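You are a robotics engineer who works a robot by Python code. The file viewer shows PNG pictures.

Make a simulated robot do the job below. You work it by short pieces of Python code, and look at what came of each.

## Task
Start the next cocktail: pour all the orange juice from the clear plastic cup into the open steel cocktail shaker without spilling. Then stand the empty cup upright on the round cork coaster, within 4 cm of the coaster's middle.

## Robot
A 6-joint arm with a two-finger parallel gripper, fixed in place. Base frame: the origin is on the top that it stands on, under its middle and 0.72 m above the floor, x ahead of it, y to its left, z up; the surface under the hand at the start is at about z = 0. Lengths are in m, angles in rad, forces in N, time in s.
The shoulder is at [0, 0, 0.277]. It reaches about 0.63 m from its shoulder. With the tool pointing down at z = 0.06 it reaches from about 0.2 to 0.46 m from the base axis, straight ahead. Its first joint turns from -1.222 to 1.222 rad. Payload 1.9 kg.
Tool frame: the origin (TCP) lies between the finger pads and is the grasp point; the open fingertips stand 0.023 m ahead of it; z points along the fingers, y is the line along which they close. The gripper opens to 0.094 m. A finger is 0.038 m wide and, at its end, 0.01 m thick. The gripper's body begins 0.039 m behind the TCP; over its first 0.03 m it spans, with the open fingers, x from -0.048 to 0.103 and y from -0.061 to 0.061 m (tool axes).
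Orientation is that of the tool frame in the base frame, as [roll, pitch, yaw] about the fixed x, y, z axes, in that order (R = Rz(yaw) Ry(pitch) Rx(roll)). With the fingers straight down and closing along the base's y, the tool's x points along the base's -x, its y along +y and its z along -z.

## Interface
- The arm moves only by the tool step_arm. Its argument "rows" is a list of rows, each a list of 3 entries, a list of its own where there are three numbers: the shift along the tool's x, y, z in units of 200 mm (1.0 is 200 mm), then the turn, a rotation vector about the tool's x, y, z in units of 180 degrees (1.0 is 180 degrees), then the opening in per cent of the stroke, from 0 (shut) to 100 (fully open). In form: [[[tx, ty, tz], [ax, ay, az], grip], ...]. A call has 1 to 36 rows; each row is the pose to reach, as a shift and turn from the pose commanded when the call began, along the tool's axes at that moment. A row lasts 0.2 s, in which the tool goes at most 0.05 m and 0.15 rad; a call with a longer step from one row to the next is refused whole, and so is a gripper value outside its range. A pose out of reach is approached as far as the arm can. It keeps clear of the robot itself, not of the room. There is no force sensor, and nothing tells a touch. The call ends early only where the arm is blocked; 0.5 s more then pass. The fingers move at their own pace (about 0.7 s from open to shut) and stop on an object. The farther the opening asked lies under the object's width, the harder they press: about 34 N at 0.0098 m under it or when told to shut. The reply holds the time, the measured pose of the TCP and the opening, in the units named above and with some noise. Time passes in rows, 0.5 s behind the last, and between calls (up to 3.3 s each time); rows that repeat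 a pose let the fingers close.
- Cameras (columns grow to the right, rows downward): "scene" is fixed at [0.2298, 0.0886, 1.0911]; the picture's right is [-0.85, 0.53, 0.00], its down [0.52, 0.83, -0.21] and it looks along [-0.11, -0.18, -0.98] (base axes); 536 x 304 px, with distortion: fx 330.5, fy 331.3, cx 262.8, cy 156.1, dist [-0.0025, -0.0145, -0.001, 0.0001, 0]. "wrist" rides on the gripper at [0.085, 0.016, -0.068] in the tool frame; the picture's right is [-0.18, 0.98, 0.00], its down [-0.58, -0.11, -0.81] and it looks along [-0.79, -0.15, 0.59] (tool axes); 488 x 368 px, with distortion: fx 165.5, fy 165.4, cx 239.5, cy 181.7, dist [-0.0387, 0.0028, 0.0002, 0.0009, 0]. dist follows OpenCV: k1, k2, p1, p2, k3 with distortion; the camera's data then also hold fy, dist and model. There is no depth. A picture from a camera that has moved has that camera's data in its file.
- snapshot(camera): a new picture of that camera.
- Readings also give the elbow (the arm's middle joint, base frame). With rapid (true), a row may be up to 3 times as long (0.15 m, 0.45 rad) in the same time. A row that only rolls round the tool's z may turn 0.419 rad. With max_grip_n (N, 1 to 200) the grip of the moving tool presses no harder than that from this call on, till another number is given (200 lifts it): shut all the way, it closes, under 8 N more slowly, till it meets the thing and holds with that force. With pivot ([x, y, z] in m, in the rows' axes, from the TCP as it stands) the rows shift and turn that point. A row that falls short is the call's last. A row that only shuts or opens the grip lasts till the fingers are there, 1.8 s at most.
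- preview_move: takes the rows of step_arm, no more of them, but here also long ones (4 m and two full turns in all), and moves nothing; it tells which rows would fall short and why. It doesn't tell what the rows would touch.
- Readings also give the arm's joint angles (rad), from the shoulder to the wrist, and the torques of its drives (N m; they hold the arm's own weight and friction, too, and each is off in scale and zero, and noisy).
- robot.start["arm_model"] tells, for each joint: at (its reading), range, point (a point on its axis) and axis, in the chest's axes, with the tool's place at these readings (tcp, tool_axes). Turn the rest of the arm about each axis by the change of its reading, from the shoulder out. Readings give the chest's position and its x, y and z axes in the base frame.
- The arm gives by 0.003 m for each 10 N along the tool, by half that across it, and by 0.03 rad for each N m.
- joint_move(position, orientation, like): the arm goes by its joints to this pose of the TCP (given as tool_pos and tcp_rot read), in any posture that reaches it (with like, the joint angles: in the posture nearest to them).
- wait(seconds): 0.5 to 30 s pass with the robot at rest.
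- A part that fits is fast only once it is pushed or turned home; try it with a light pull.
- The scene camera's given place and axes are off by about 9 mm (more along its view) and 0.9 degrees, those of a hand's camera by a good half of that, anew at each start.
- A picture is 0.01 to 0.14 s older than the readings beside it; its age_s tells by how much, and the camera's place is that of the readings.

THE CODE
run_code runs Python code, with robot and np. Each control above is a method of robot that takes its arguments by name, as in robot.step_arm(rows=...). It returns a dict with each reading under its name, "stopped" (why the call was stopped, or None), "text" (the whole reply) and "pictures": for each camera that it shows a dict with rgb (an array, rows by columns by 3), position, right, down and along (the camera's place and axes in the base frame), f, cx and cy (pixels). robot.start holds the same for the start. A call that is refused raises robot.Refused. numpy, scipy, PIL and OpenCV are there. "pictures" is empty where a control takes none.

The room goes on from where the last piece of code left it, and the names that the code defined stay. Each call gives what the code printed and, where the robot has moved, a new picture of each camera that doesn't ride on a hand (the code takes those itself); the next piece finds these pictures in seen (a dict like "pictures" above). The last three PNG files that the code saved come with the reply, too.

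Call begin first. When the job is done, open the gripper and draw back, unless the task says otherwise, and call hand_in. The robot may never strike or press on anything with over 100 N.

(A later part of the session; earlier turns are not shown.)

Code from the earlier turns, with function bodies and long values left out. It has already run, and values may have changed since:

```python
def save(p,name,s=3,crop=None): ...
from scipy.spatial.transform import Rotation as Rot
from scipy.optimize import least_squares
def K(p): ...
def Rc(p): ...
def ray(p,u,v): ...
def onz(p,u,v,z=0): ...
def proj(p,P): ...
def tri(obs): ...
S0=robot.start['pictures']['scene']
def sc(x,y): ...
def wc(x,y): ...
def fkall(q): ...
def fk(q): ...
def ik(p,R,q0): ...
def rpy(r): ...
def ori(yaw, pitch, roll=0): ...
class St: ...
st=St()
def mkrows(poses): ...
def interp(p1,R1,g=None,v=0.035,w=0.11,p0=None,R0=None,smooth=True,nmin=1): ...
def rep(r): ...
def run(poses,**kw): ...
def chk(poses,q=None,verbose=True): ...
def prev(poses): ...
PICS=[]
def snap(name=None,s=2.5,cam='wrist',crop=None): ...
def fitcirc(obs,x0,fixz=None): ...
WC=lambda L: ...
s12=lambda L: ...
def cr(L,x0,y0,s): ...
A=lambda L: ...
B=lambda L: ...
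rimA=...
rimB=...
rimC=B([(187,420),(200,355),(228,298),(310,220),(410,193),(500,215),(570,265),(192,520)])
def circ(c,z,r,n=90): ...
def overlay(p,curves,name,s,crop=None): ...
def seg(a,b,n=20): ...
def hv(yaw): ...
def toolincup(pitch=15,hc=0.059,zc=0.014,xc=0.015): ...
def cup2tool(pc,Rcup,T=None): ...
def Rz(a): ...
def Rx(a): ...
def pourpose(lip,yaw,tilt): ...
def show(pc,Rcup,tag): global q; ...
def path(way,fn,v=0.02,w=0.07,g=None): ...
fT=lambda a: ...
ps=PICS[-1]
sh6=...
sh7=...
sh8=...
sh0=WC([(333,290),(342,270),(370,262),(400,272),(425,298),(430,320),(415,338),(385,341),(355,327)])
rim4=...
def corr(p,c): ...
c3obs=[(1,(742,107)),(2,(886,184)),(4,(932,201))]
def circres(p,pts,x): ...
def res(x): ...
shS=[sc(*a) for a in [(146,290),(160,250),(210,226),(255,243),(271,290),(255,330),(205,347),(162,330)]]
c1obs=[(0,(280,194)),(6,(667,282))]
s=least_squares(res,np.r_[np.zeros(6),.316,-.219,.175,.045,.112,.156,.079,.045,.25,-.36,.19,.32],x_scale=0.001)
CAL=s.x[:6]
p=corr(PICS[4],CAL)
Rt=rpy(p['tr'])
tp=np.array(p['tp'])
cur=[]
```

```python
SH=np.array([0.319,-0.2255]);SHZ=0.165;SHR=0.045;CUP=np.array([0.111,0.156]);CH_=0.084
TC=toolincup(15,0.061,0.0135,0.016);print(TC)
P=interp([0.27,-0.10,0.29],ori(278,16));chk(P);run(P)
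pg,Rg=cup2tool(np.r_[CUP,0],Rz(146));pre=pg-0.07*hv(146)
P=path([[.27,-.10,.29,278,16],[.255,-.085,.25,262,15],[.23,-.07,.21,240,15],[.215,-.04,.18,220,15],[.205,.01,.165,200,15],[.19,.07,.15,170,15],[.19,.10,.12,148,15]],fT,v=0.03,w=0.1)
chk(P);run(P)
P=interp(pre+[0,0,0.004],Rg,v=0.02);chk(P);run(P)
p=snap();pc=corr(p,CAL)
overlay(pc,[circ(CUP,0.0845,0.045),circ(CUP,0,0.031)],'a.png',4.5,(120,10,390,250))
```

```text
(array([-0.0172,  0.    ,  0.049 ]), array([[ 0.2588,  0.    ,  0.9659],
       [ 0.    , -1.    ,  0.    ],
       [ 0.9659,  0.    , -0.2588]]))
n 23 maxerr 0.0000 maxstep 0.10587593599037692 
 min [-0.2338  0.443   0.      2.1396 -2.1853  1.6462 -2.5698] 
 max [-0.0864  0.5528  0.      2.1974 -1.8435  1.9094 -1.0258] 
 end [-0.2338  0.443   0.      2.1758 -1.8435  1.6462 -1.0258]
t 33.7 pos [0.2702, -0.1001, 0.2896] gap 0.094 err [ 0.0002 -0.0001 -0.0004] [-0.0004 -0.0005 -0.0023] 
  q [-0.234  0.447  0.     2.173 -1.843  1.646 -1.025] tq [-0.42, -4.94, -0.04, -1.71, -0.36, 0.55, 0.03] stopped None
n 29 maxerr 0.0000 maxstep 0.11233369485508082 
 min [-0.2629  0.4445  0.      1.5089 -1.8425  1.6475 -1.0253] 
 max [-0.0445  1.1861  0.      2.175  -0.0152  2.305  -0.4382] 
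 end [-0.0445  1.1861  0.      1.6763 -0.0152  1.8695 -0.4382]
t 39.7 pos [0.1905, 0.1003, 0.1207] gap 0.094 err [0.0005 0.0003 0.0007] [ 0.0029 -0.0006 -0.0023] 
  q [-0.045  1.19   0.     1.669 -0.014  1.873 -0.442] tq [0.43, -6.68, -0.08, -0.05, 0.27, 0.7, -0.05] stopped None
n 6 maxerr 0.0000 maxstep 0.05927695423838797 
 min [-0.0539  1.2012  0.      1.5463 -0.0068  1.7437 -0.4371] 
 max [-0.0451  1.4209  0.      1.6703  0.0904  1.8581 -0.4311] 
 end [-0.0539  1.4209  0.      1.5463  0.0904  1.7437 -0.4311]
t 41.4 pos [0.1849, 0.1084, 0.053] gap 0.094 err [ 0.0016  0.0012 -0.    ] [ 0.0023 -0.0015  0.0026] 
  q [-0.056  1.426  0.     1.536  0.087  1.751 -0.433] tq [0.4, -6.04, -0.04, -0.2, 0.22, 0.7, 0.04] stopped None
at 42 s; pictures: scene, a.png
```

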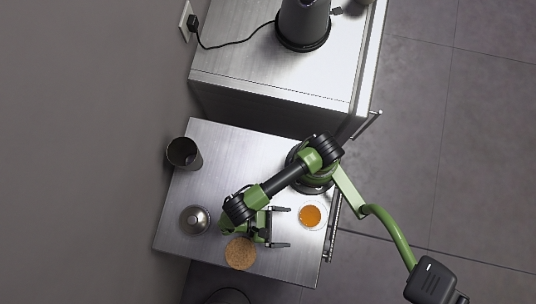

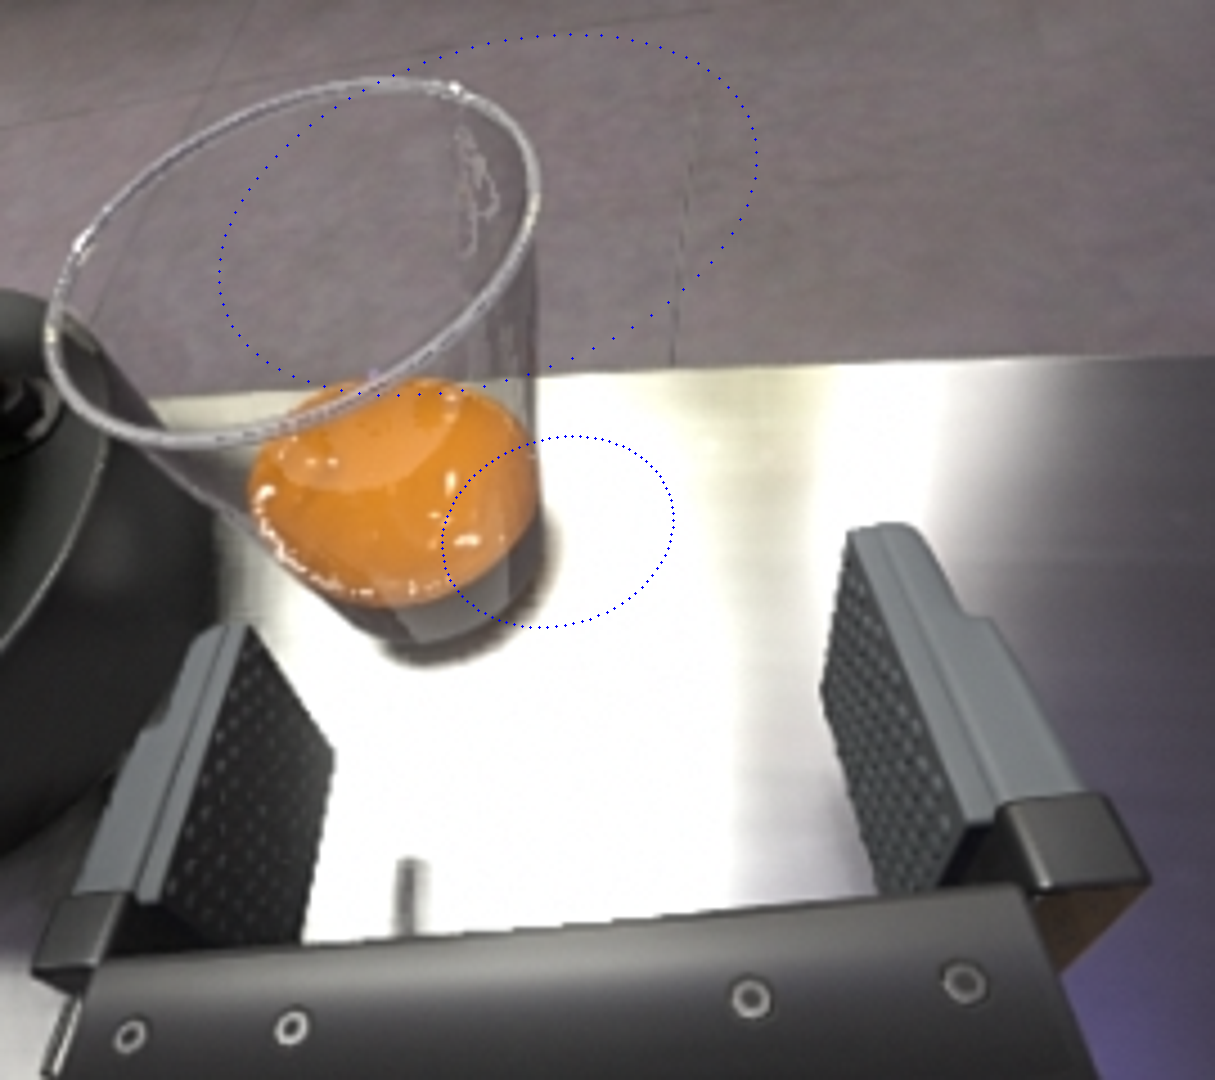

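```python
r=robot.wait(seconds=3);rep(r)
p2=snap('w.png');save(p2,'a.png',6,(120,10,300,190))
ps=snap('s.png',8,'scene',(215,160,355,290))
```

```text
t 45.7 pos [0.1849, 0.1083, 0.053] gap 0.094 err [ 0.0016  0.0011 -0.    ] [ 0.0023 -0.0015  0.0006] 
  q [-0.056  1.424  0.     1.538  0.089  1.749 -0.433] tq [0.04, -6.4, -0.1, -0.11, 0.15, 0.77, -0.01] stopped None
at 46 s; pictures: scene, w.png, a.png, s.png
```

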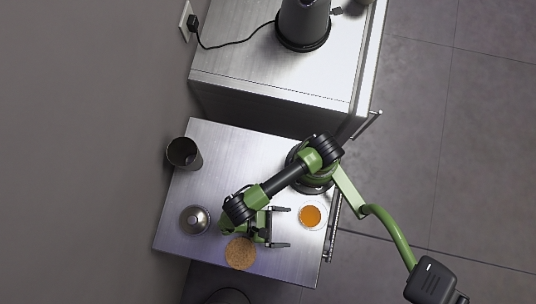

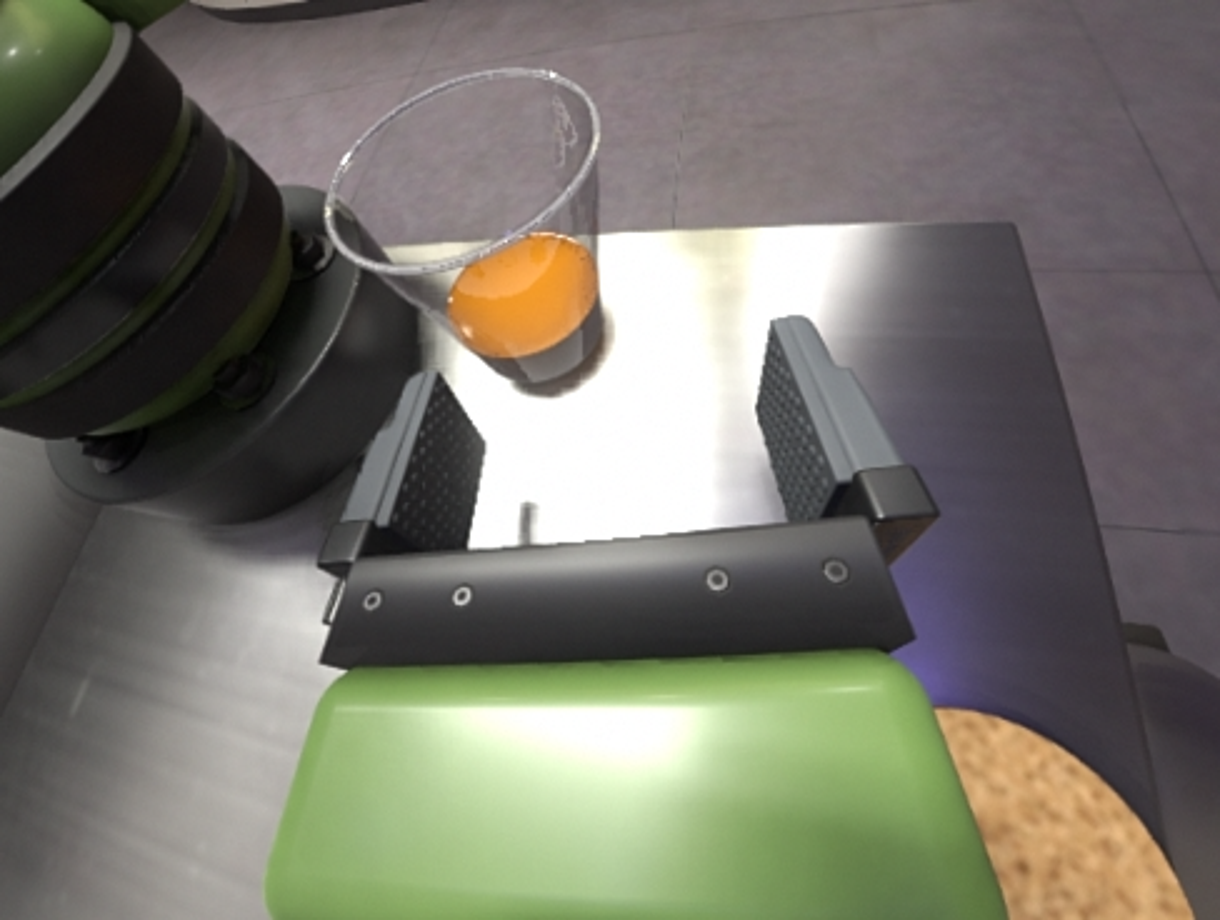

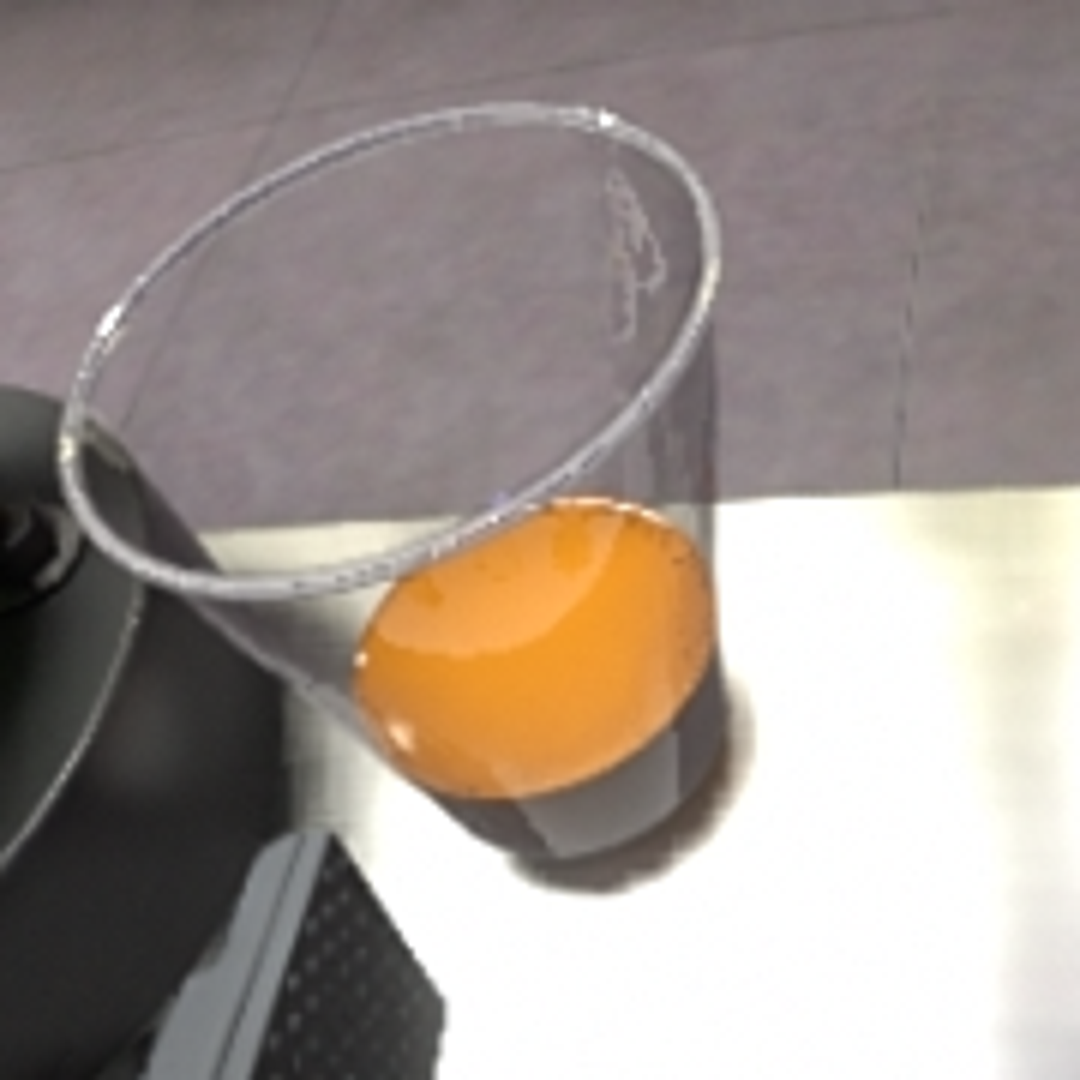

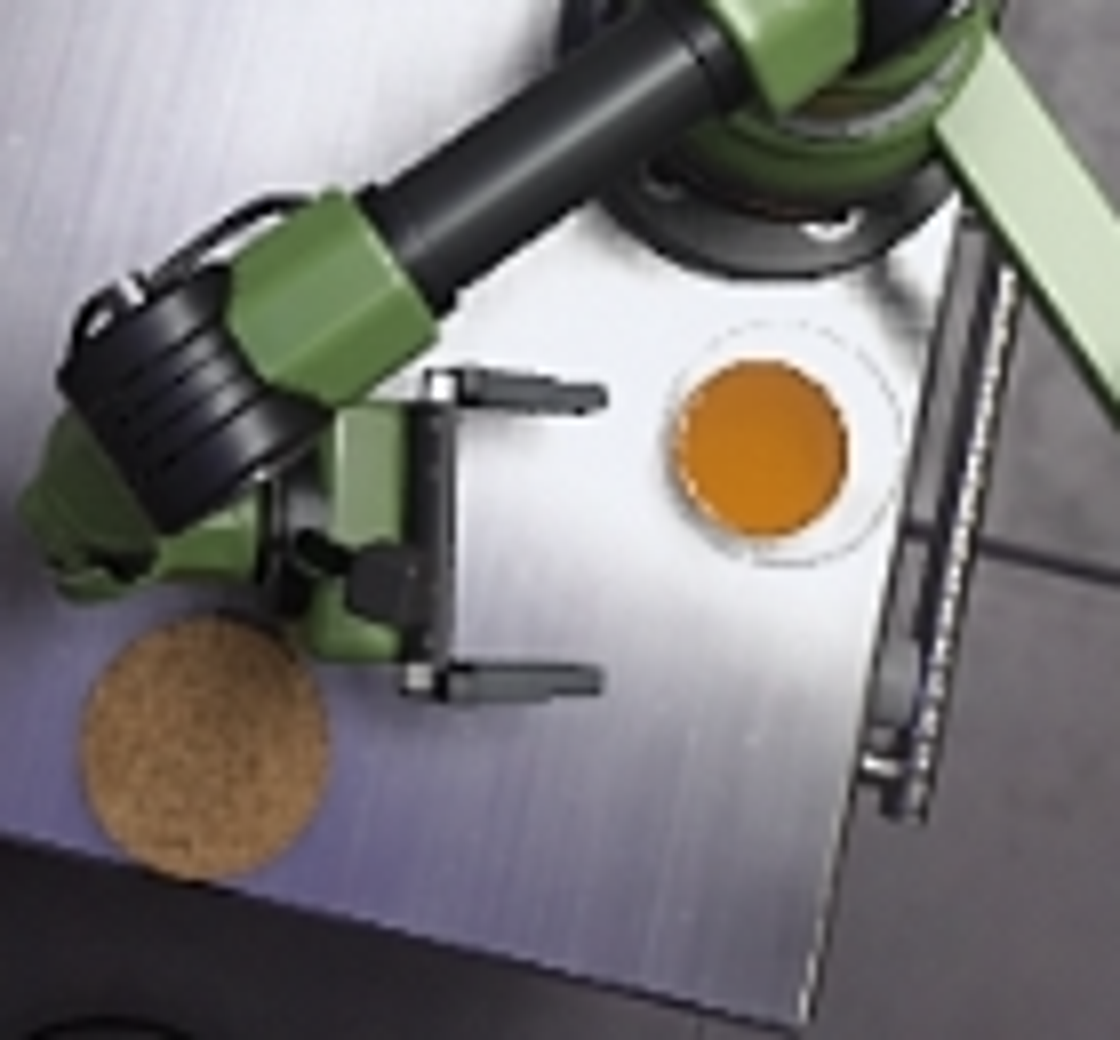

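```python
pc=corr(p2,CAL)
rimN=cr([(67,448),(82,385),(110,320),(180,240),(300,168),(420,122),(520,112),(605,120),(670,160),(703,215),(710,275),(690,340),(640,405),(570,470),(440,545),(320,582),(220,588),(140,568),(85,515)],120,10,6)
print(fitcirc([(pc,rimN)],[.09,.125,.0848,.045],0.0848))
x,e=fitcirc([(pc,rimN)],[.09,.125,.0848,.045],0.0848);CUP=x[:2].copy()
print(np.hypot(*CUP),np.degrees(np.arctan2(CUP[1],CUP[0])))
# base plate
p4=corr(PICS[4],CAL)
for xy in ((290,449),(370,425),(430,370)): print('foot',np.hypot(*onz(p4,*wc(*xy),0)[:2]))
overlay(pc,[circ(CUP,0.0848,0.045),circ(CUP,0,0.031),circ([0,0],0,0.082),circ([0,0],0.045,0.082)],'a.png',4,(0,10,300,250))
for yaw in (140,146,152,160):
    pg,Rg=cup2tool(np.r_[CUP,0],Rz(yaw));q,e=ik(pg,Rg,st.q)
    pts=np.array([[x_,y_,z_] for x_ in (-.019,.019) for y_,z_ in ((-.058,.023),(-.062,0),(-.063,-.039),(-.061,-.069),(.058,.023),(.062,0),(.063,-.039))])@Rg.T+pg
    print(yaw,q,e,np.hypot(pts[:,0],pts[:,1]).min())
    print(robot.preview_move(rows=mkrows([(pg-0.07*hv(yaw),Rg,100),(pg,Rg,100),(pg+[0,0,0.03],Rg,80)]))['text'])
```

```text
(array([0.093 , 0.1273, 0.082 , 0.0443]), np.float64(0.4937211752586772))
0.15761805186904007 53.84035682310958
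foot 0.08783669315709496
foot 0.08863806496551135
foot 0.08980785336798282
140 [-0.0547  1.4099  0.      1.9897  0.4474  1.3285 -0.5676] 1.558628184286371e-11 0.09527941567208215
every row is in reach
146 [-0.1136  1.4047  0.      1.933   0.3635  1.3738 -0.5275] 1.2720208300146384e-12 0.09722536470333852
every row is in reach
152 [-0.1719  1.4025  0.      1.8769  0.282   1.4222 -0.4973] 5.909298276201315e-14 0.09880588716889084
every row is in reach
160 [-0.2489  1.4036  0.      1.8041  0.1771  1.4896 -0.4711] 4.635287778947875e-09 0.09935793917927507
every row is in reach
at 46 s; pictures: scene, a.png
```

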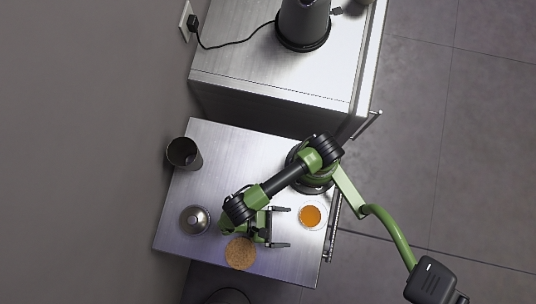

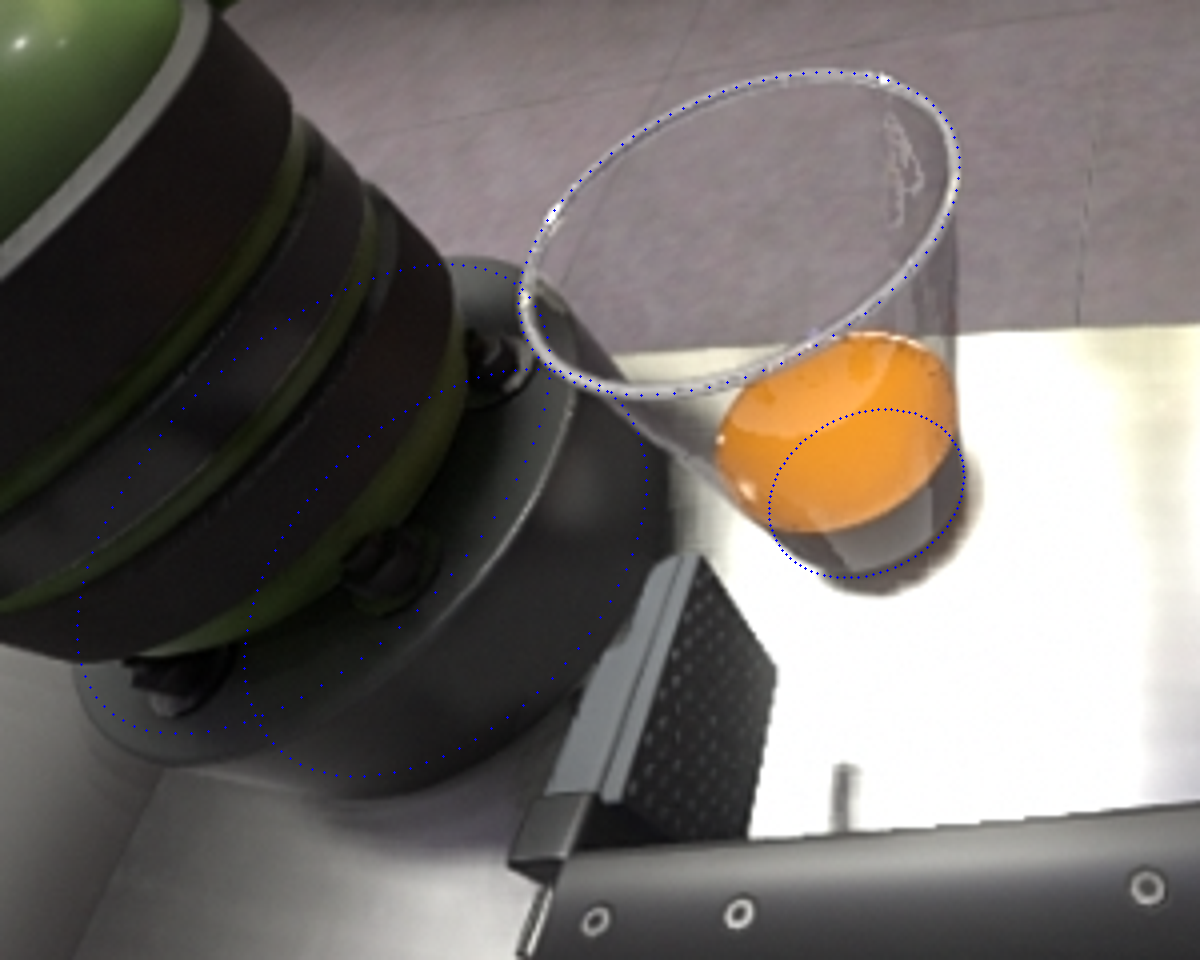

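```python
YG=160
pg,Rg=cup2tool(np.r_[CUP,0],Rz(YG))
off=np.array([-0.0012,-0.001,0])
P=interp(pg-0.07*hv(YG)+off+[0,0,0.002],Rg,v=0.015,w=0.05);run(P)
p=snap();overlay(corr(p,CAL),[circ(CUP,0.0848,0.045),circ(CUP,0,0.031)],'a.png',4.5,(120,10,390,250))
```

```text
t 47.6 pos [0.1746, 0.097, 0.0501] gap 0.094 err [ 0.0009  0.0006 -0.0009] [ 0.003   0.001  -0.0038] 
  q [-0.126  1.445  0.     1.466 -0.115  1.833 -0.475] tq [-0.46, -5.97, -0.07, -0.43, 0.06, 0.86, -0.05] stopped None
at 48 s; pictures: scene, a.png
```

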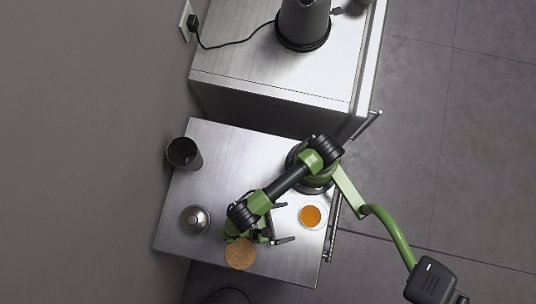

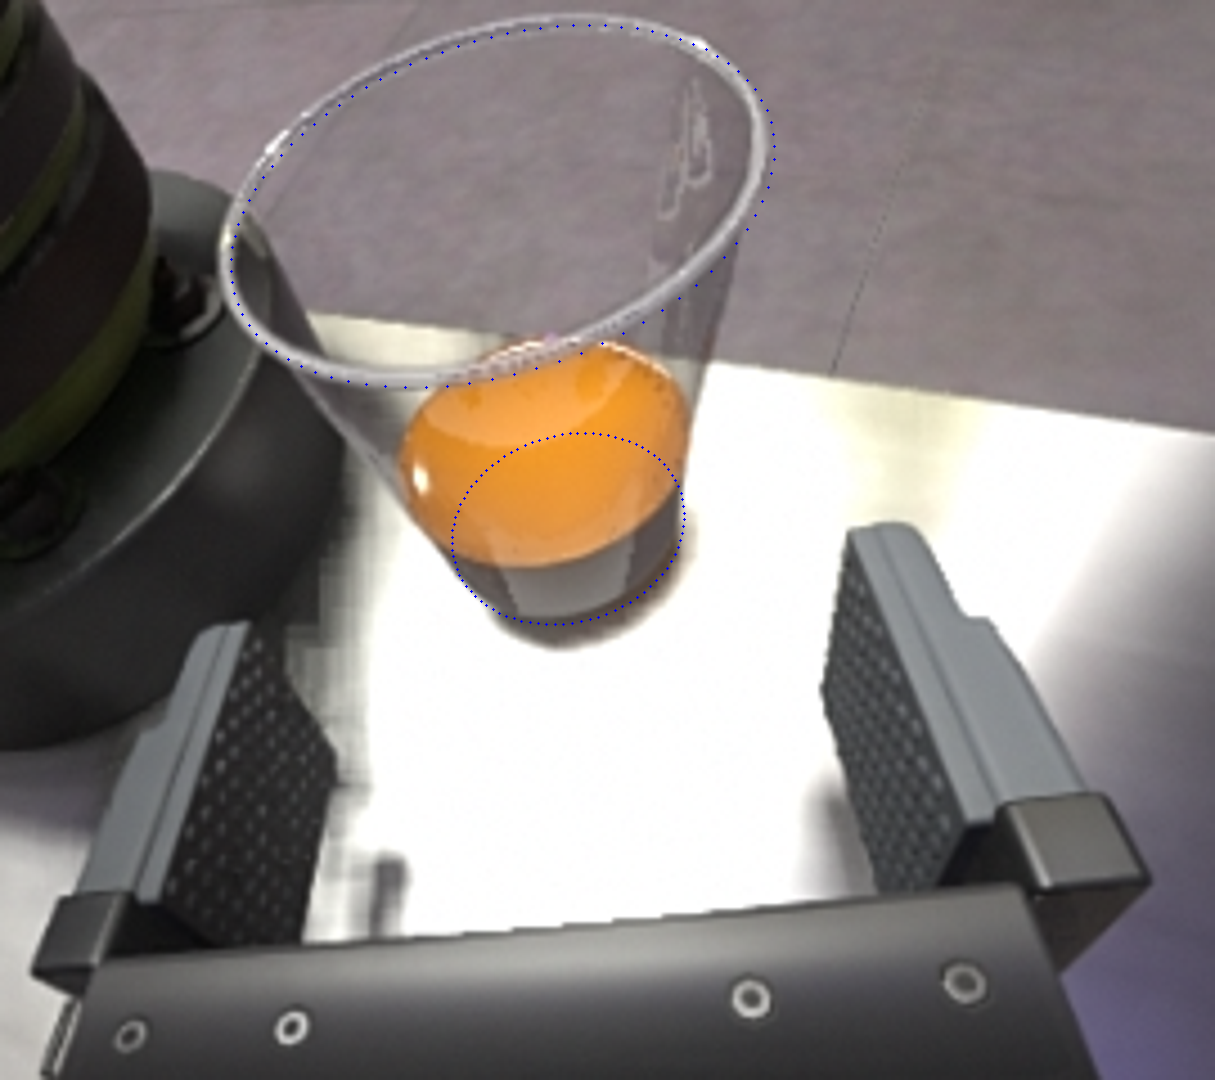

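```python
rimM=cr([(226,245),(240,195),(277,145),(350,85),(450,40),(560,20),(640,22),(700,43),(748,90),(764,145),(750,205),(710,260),(640,308),(550,348),(450,376),(380,378),(300,358),(245,315)],120,10,4.5)
x,e=fitcirc([(corr(p,CAL),rimM)],[.09,.125,.0848,.045],0.0848);print(x,e)
CUP=(CUP+x[:2])/2;pg,Rg=cup2tool(np.r_[CUP,0],Rz(YG))
P=interp(pg-0.03*hv(YG)+off+[0,0,0.001],Rg,v=0.01);run(P)
p=snap();overlay(corr(p,CAL),[circ(CUP,0.0848,0.045),circ(CUP,0,0.031)],'a.png',4.5,(120,10,390,250))
snap('s.png',10,'scene',(245,170,345,260))
```

```text
[ 0.0902  0.1271 -0.4597  0.0454] 0.4578454345483356
t 49.3 pos [0.1359, 0.1109, 0.0505] gap 0.094 err [0.0012 0.0008 0.0005] [ 0.003   0.001  -0.0038] 
  q [-0.19   1.41   0.     1.684  0.056  1.609 -0.457] tq [-0.47, -6.35, -0.07, 0.4, 0.12, 0.74, -0.03] stopped None
at 49 s; pictures: scene, a.png, s.png
```

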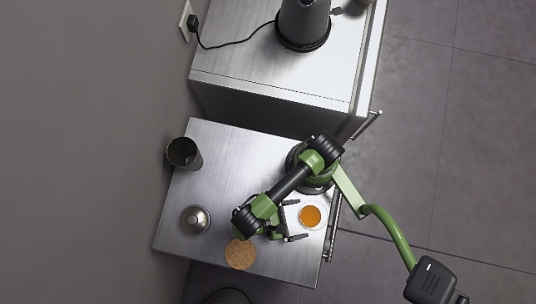

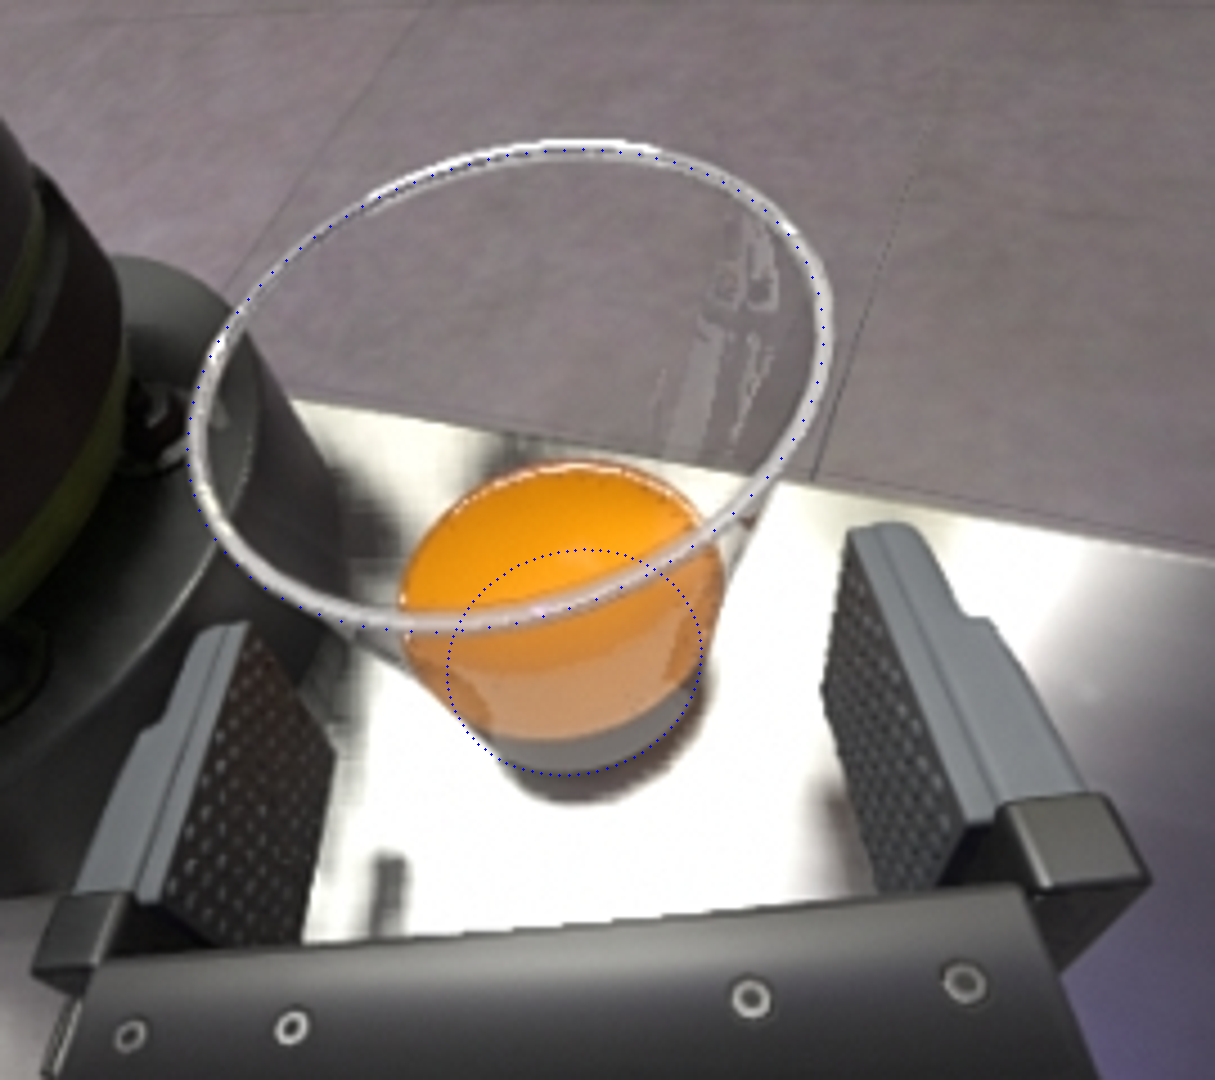

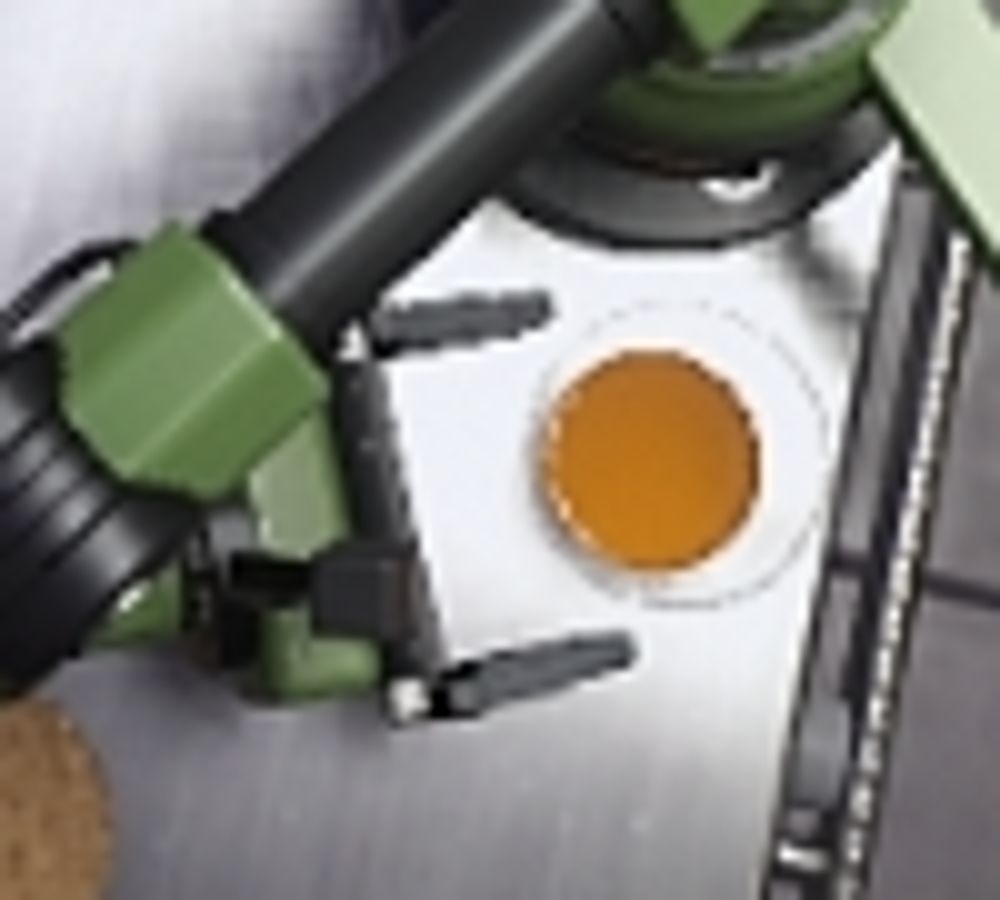

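```python
P=interp(pg+off+0.0005*hv(YG),Rg,v=0.008);run(P)
p=snap();overlay(corr(p,CAL),[circ(CUP,0.0848,0.045),circ(CUP,0,0.031)],'a.png',4.5,(120,40,390,280))
snap('s.png',10,'scene',(255,170,355,260))
```

```text
t 50.9 pos [0.107, 0.1218, 0.0482] gap 0.094 err [ 0.0009  0.0013 -0.0008] [ 0.0022 -0.0029  0.0003] 
  q [-0.251  1.405  0.     1.817  0.19   1.473 -0.478] tq [0.3, -5.57, -0.03, 0.93, -0.08, 0.75, -0.01] stopped None
at 51 s; pictures: scene, a.png, s.png
```

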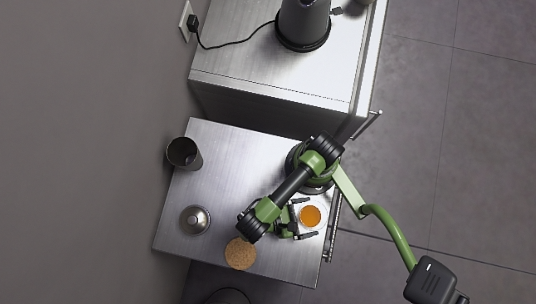

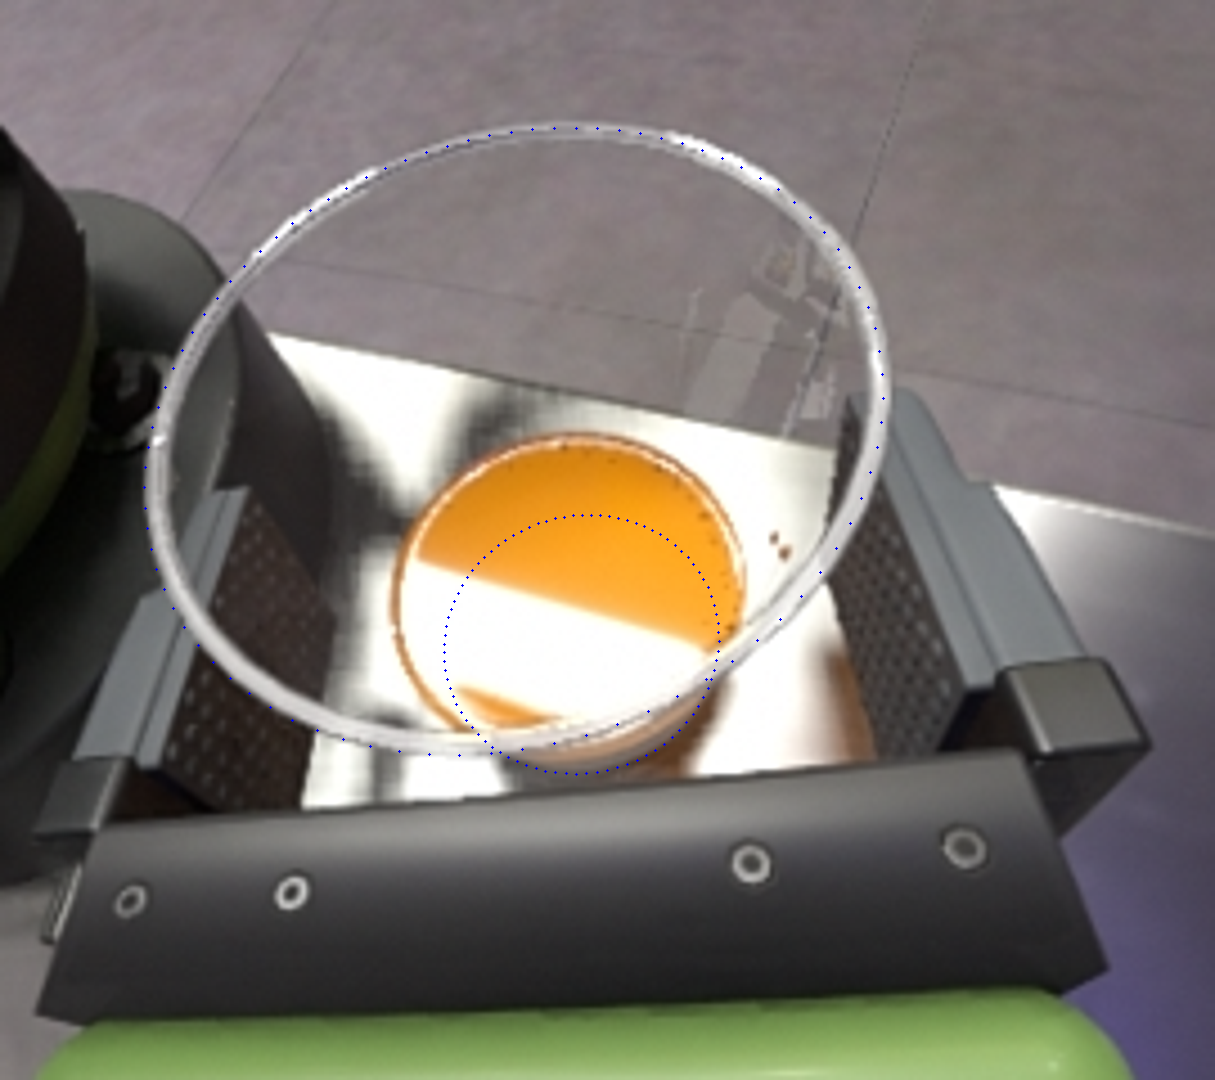

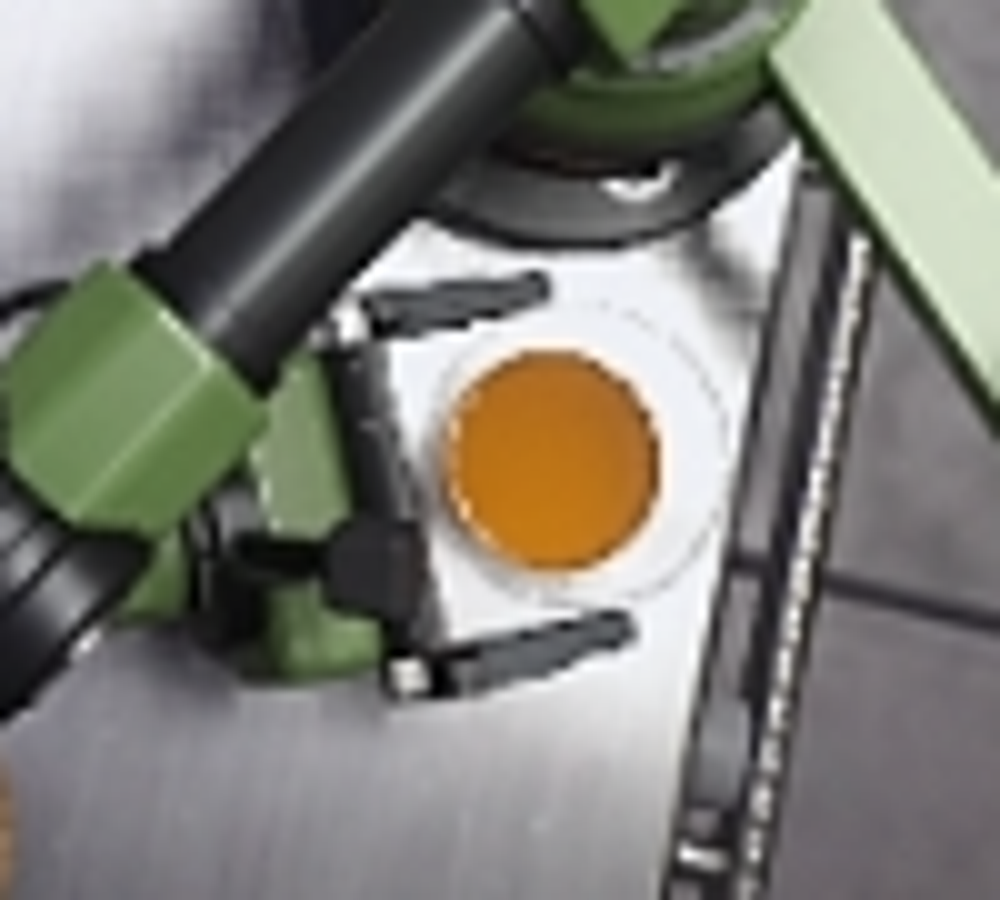

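```python
run(interp(st.p+0.002*hv(YG),Rg,nmin=2))
r=run([(st.p,st.R,0)]*4,max_grip_n=7)
print(r['text'])
p=snap();overlay(corr(p,CAL),[circ(CUP,0.0848,0.045),circ(CUP,0,0.031)],'a.png',4.5,(120,40,390,280))
```

```text
t 51.8 pos [0.1047, 0.1217, 0.0488] gap 0.094 err [ 0.0005  0.0005 -0.0002] [ 0.0026 -0.0009  0.0002] 
  q [-0.255  1.405  0.     1.822  0.197  1.47  -0.478] tq [-0.49, -5.48, -0.03, 0.98, 0.07, 0.68, -0.04] stopped None
t 54.0 pos [0.1046, 0.1217, 0.0489] gap 0.0779 err [ 0.0004  0.0005 -0.0001] [ 0.0022  0.0003 -0.0009] 
  q [-0.255  1.405  0.     1.822  0.197  1.47  -0.478] tq [0.05, -5.64, -0.07, 0.69, -0.01, 0.73, -0.02] stopped None
time: 54.0
tool_pos: [0.1046, 0.1217, 0.0489]
tcp_rot: [3.134, -1.31, 2.799]
finger_gap: 0.0779
joint angles: [-0.255, 1.405, 0.0, 1.822, 0.197, 1.47, -0.478]
joint torques: [0.05, -5.64, -0.07, 0.69, -0.01, 0.73, -0.02]
elbow: [0.252, 0.0642, 0.2956]
joints allow a turn about the tool's z of: [3.491, -2.443]
chest position: [-0.0003, 0.0004, 0.2759]
chest axes: [[1.0, 0.0, 0.0], [0.0, 1.0, 0.0], [0.0, 0.0, 1.0]]
at 54 s; pictures: scene, a.png
```

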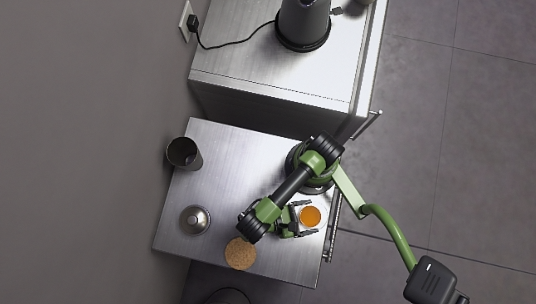

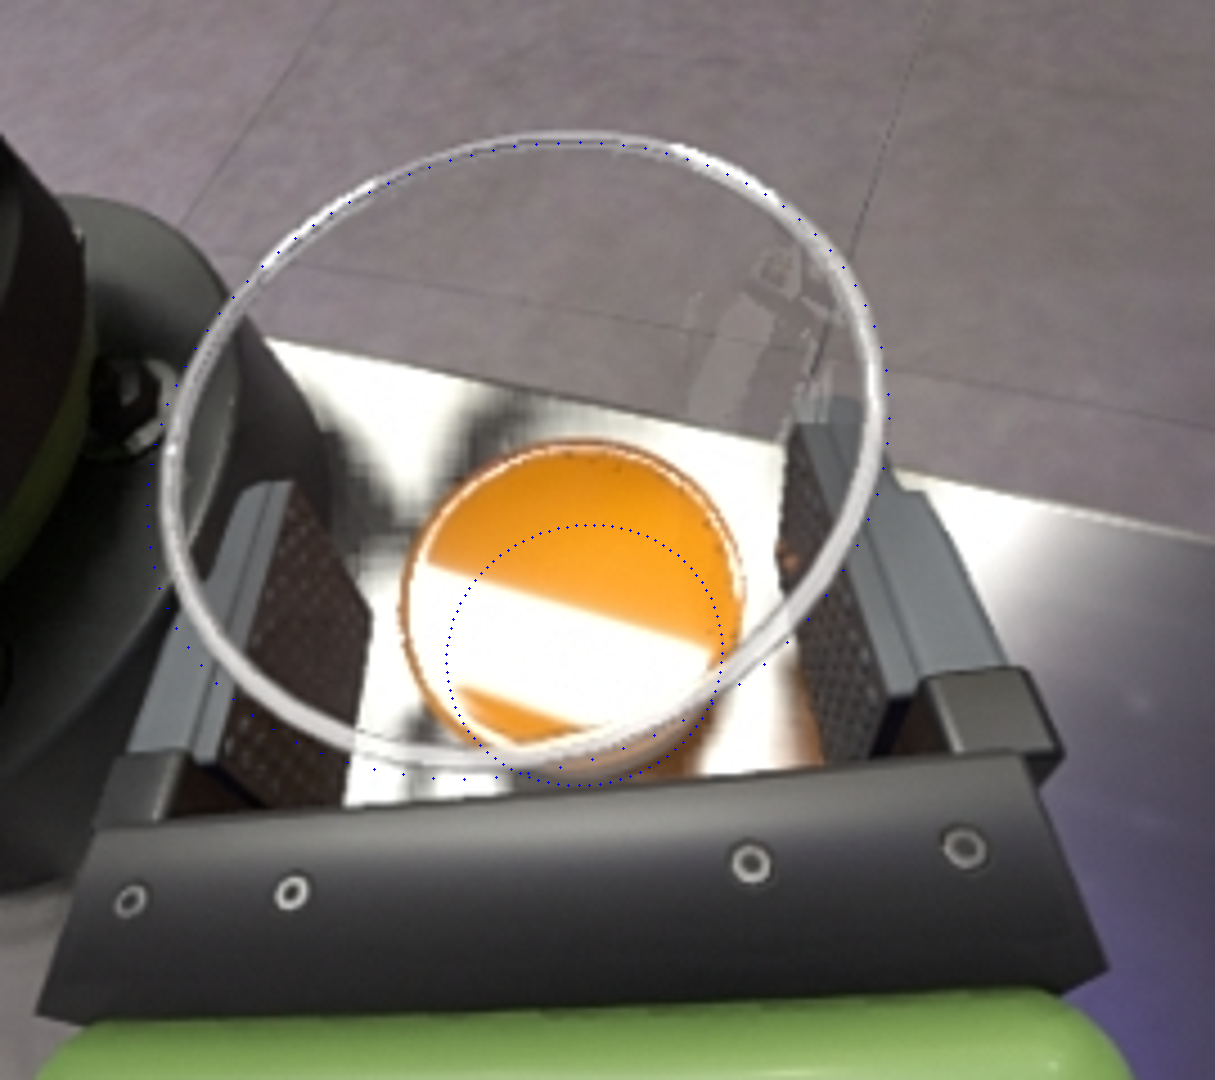

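```python
PG0=p
gp=np.array(r['tool_pos']);gR=st.R.copy()
TC=(Rz(YG).T@(gp-np.r_[CUP,0]),Rz(YG).T@gR);print(TC)
GZ=st.p[2]
run(interp(st.p+[0.004,0.005,0.04],Rg,v=0.01))
p=snap()
def cupcurves(p):
    Rt=rpy(p['tr']);tp=np.array(p['tp']);Rcup=Rt@TC[1].T;pc=tp-Rcup@TC[0]
    return [circ([0,0],0.0848,0.045)@Rcup.T+pc,circ([0,0],0,0.031)@Rcup.T+pc]
overlay(corr(p,CAL),cupcurves(p),'a.png',4.5,(120,40,390,280))
```

```text
(array([-0.0141,  0.0007,  0.0489]), array([[ 0.2588, -0.    ,  0.9659],
       [ 0.    , -1.    ,  0.    ],
       [ 0.9659, -0.    , -0.2588]]))
t 55.8 pos [0.1101, 0.1282, 0.0891] gap 0.078 err [0.0019 0.002  0.0001] [ 0.0015 -0.0016 -0.0029] 
  q [-0.269  1.251  0.     1.923  0.182  1.524 -0.468] tq [-0.32, -6.11, -0.07, 0.89, -0.08, 0.99, -0.01] stopped None
at 56 s; pictures: scene, a.png
```

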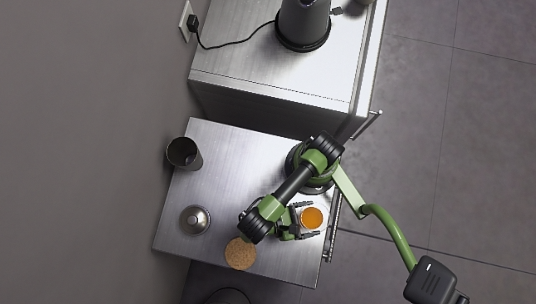

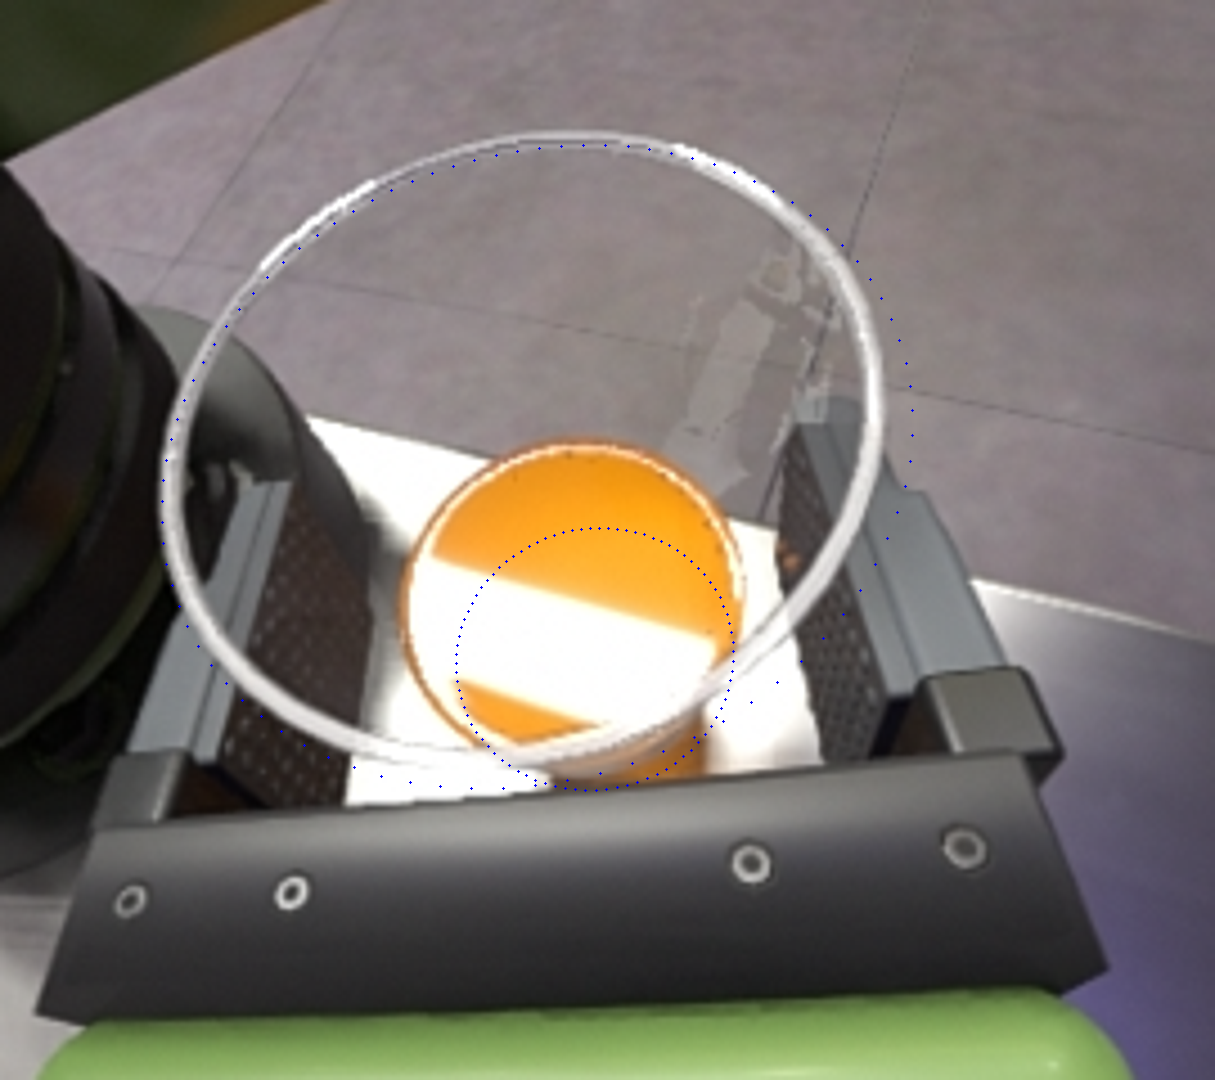

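```python
TC=(np.array([-0.0148,0,0.0489]),TC[1]);LIP=np.array([0,0.0445,0.0848])
def box(x0,x1,y0,y1,z0,z1,d=0.005):
    g=[np.linspace(a,b,max(2,int(abs(b-a)/d)+1)) for a,b in ((x0,x1),(y0,y1),(z0,z1))]
    return np.array(np.meshgrid(*g)).reshape(3,-1).T
HAND=np.vstack([box(-.019,.019,.039,.050,0,.023),box(-.019,.019,-.050,-.039,0,.023),box(-.02,.02,.039,.056,-.04,0),box(-.02,.02,-.056,-.039,-.04,0),
  box(-.026,.026,-.062,.062,-.105,-.039),box(-.05,-.02,-.03,.03,-.1,-.048),box(.07,.112,-.005,.04,-.105,-.055),box(.03,.09,0,.03,-.115,-.085),box(-.04,.04,-.04,.04,-.2,-.1,0.01)])
CUPP=np.vstack([circ([0,0],z,0.031+0.0135*z/0.0848+(0.002 if z>0.08 else 0),60) for z in np.linspace(0,0.086,18)])
def clear(pc,Rcup):
    p,R=cup2tool(pc,Rcup);out=[]
    Hh=HAND@R.T+p;C=CUPP@Rcup.T+pc
    for X in (Hh,C):
        rr=np.hypot(X[:,0]-SH[0],X[:,1]-SH[1])-0.046;dz=X[:,2]-SHZ
        out.append(np.hypot(np.maximum(rr,0),np.maximum(dz,0)).min())
    A=np.vstack([Hh,C]);out.append(0.446-(A[:,:2]@[.7071,-.7071]).max());out.append(np.hypot(A[:,0],A[:,1]).min())
    return np.array(out)
# capacity v tilt
g=box(-.045,.045,-.045,.045,.004,.084,0.0012);g=g[np.hypot(g[:,0],g[:,1])<0.030+0.0135*g[:,2]/0.0848];dv=np.pi*0.08/3*(0.0306**2+0.0434**2+0.0306*0.0434)/len(g)*1e6
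print('ml at level .025,.03,.035',[(g[:,2]<h).sum()*dv for h in (.025,.03,.035)])
print({t:round((((g-LIP)@Rx(-t).T)[:,2]<0).sum()*dv) for t in range(30,90,5)})
def fP(a):  # a = back offset, height over rim, yaw, tilt
    lip=np.r_[SH,SHZ+a[1]]-a[0]*hv(a[2]+90);return pourpose(lip,a[2],a[3])
q=np.array([0.15,0.66,0,2.1,-2.05,1.5,-0.83])
for a in ([.035,.085,280,25],[.015,.06,286,42],[.010,.047,288,55],[.010,.038,290,65],[.010,.030,291,75],[.009,.025,292,85],[.007,.025,293,100],[.005,.027,295,118]):
    pc,Rcup=fP(a);p_,R_=cup2tool(pc,Rcup);q,e=ik(p_,R_,q);print(a,clear(pc,Rcup),q,'%.4f'%e)
```

```text
ml at level .025,.03,.035 [np.float64(70.38774553490315), np.float64(88.14791880530544), np.float64(106.69162913175487)]
{30: 217, 35: 193, 40: 168, 45: 141, 50: 111, 55: 83, 60: 58, 65: 37, 70: 19, 75: 7, 80: 0, 85: 0}
[0.035, 0.085, 280, 25] [0.0297 0.0385 0.0586 0.1648] [ 0.2889  0.6259  0.      2.3568 -2.3267  1.5252 -1.0509] 0.0000
[0.015, 0.06, 286, 42] [0.0114 0.0272 0.0398 0.1743] [ 0.289   0.7068  0.      2.291  -2.3988  1.5792 -1.3543] 0.0000
[0.01, 0.047, 288, 55] [0.0088 0.0266 0.0334 0.183 ] [ 0.2764  0.7467  0.      2.2514 -2.4135  1.6396 -1.604 ] 0.0000
[0.01, 0.038, 290, 65] [0.0091 0.0267 0.0296 0.187 ] [ 0.2766  0.7744  0.      2.2399 -2.4584  1.6965 -1.7828] 0.0000
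[0.01, 0.03, 291, 75] [0.0089 0.0261 0.0263 0.1948] [ 0.2666  0.8056  0.      2.2145 -2.4834  1.7572 -1.9736] 0.0000
[0.009, 0.025, 292, 85] [0.0075 0.0229 0.0226 0.2045] [ 0.2537  0.8307  0.      2.1855 -2.5119  1.8157 -2.1729] 0.0000
[0.007, 0.025, 293, 100] [0.0079 0.0227 0.0169 0.2104] [ 0.2298  0.8494  0.      2.1387 -2.5543  1.8951 -2.4901] 0.0000
[0.005, 0.027, 295, 118] [0.012  0.0245 0.0107 0.2092] [ 0.2098  0.875   0.      2.1003 -2.6535  1.9883 -2.8529] 0.0000
at 56 s; pictures: none, as the robot has not moved
```

```python
def fP(a):
    lip=np.r_[SH,SHZ+a[1]]-a[0]*hv(a[2]+90)-0.004*hv(a[2]);return pourpose(lip,a[2],a[3])
fPT=lambda a:cup2tool(*fP(a))
fC=lambda a:cup2tool(np.array(a[:3]),Rz(a[3])@Rx(-a[4]))
c0=st.p-Rz(YG)@TC[0];print(c0)
way=[[*c0,YG,0],[.135,.125,.07,165,0],[.175,.07,.10,180,0],[.19,.005,.12,200,0],[.203,-.05,.14,220,0],[.222,-.085,.168,240,0],[.248,-.115,.195,262,0],[.255,-.16,.20,272,0]]
P=path(way,fC,v=0.018,w=0.06);chk(P);prev(P)
print(np.min([clear(p_-R_@TC[1].T@TC[0],R_@TC[1].T) for p_,R_,g_ in P],axis=0))
```

```text
[0.0943 0.1312 0.0401]
n 40 maxerr 0.0000 maxstep 0.13136776303050512 
 min [-0.2669  0.5916  0.      1.5059 -1.9313  1.5242 -0.9874] 
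 max [-0.0643  1.248   0.      2.2369  0.1758  2.3085 -0.4502] 
 end [-0.0643  0.5916  0.      2.2369 -1.9313  1.5877 -0.7928]
every row is in reach
[0.0629 0.0379 0.1059 0.1103]
at 56 s; pictures: scene
```

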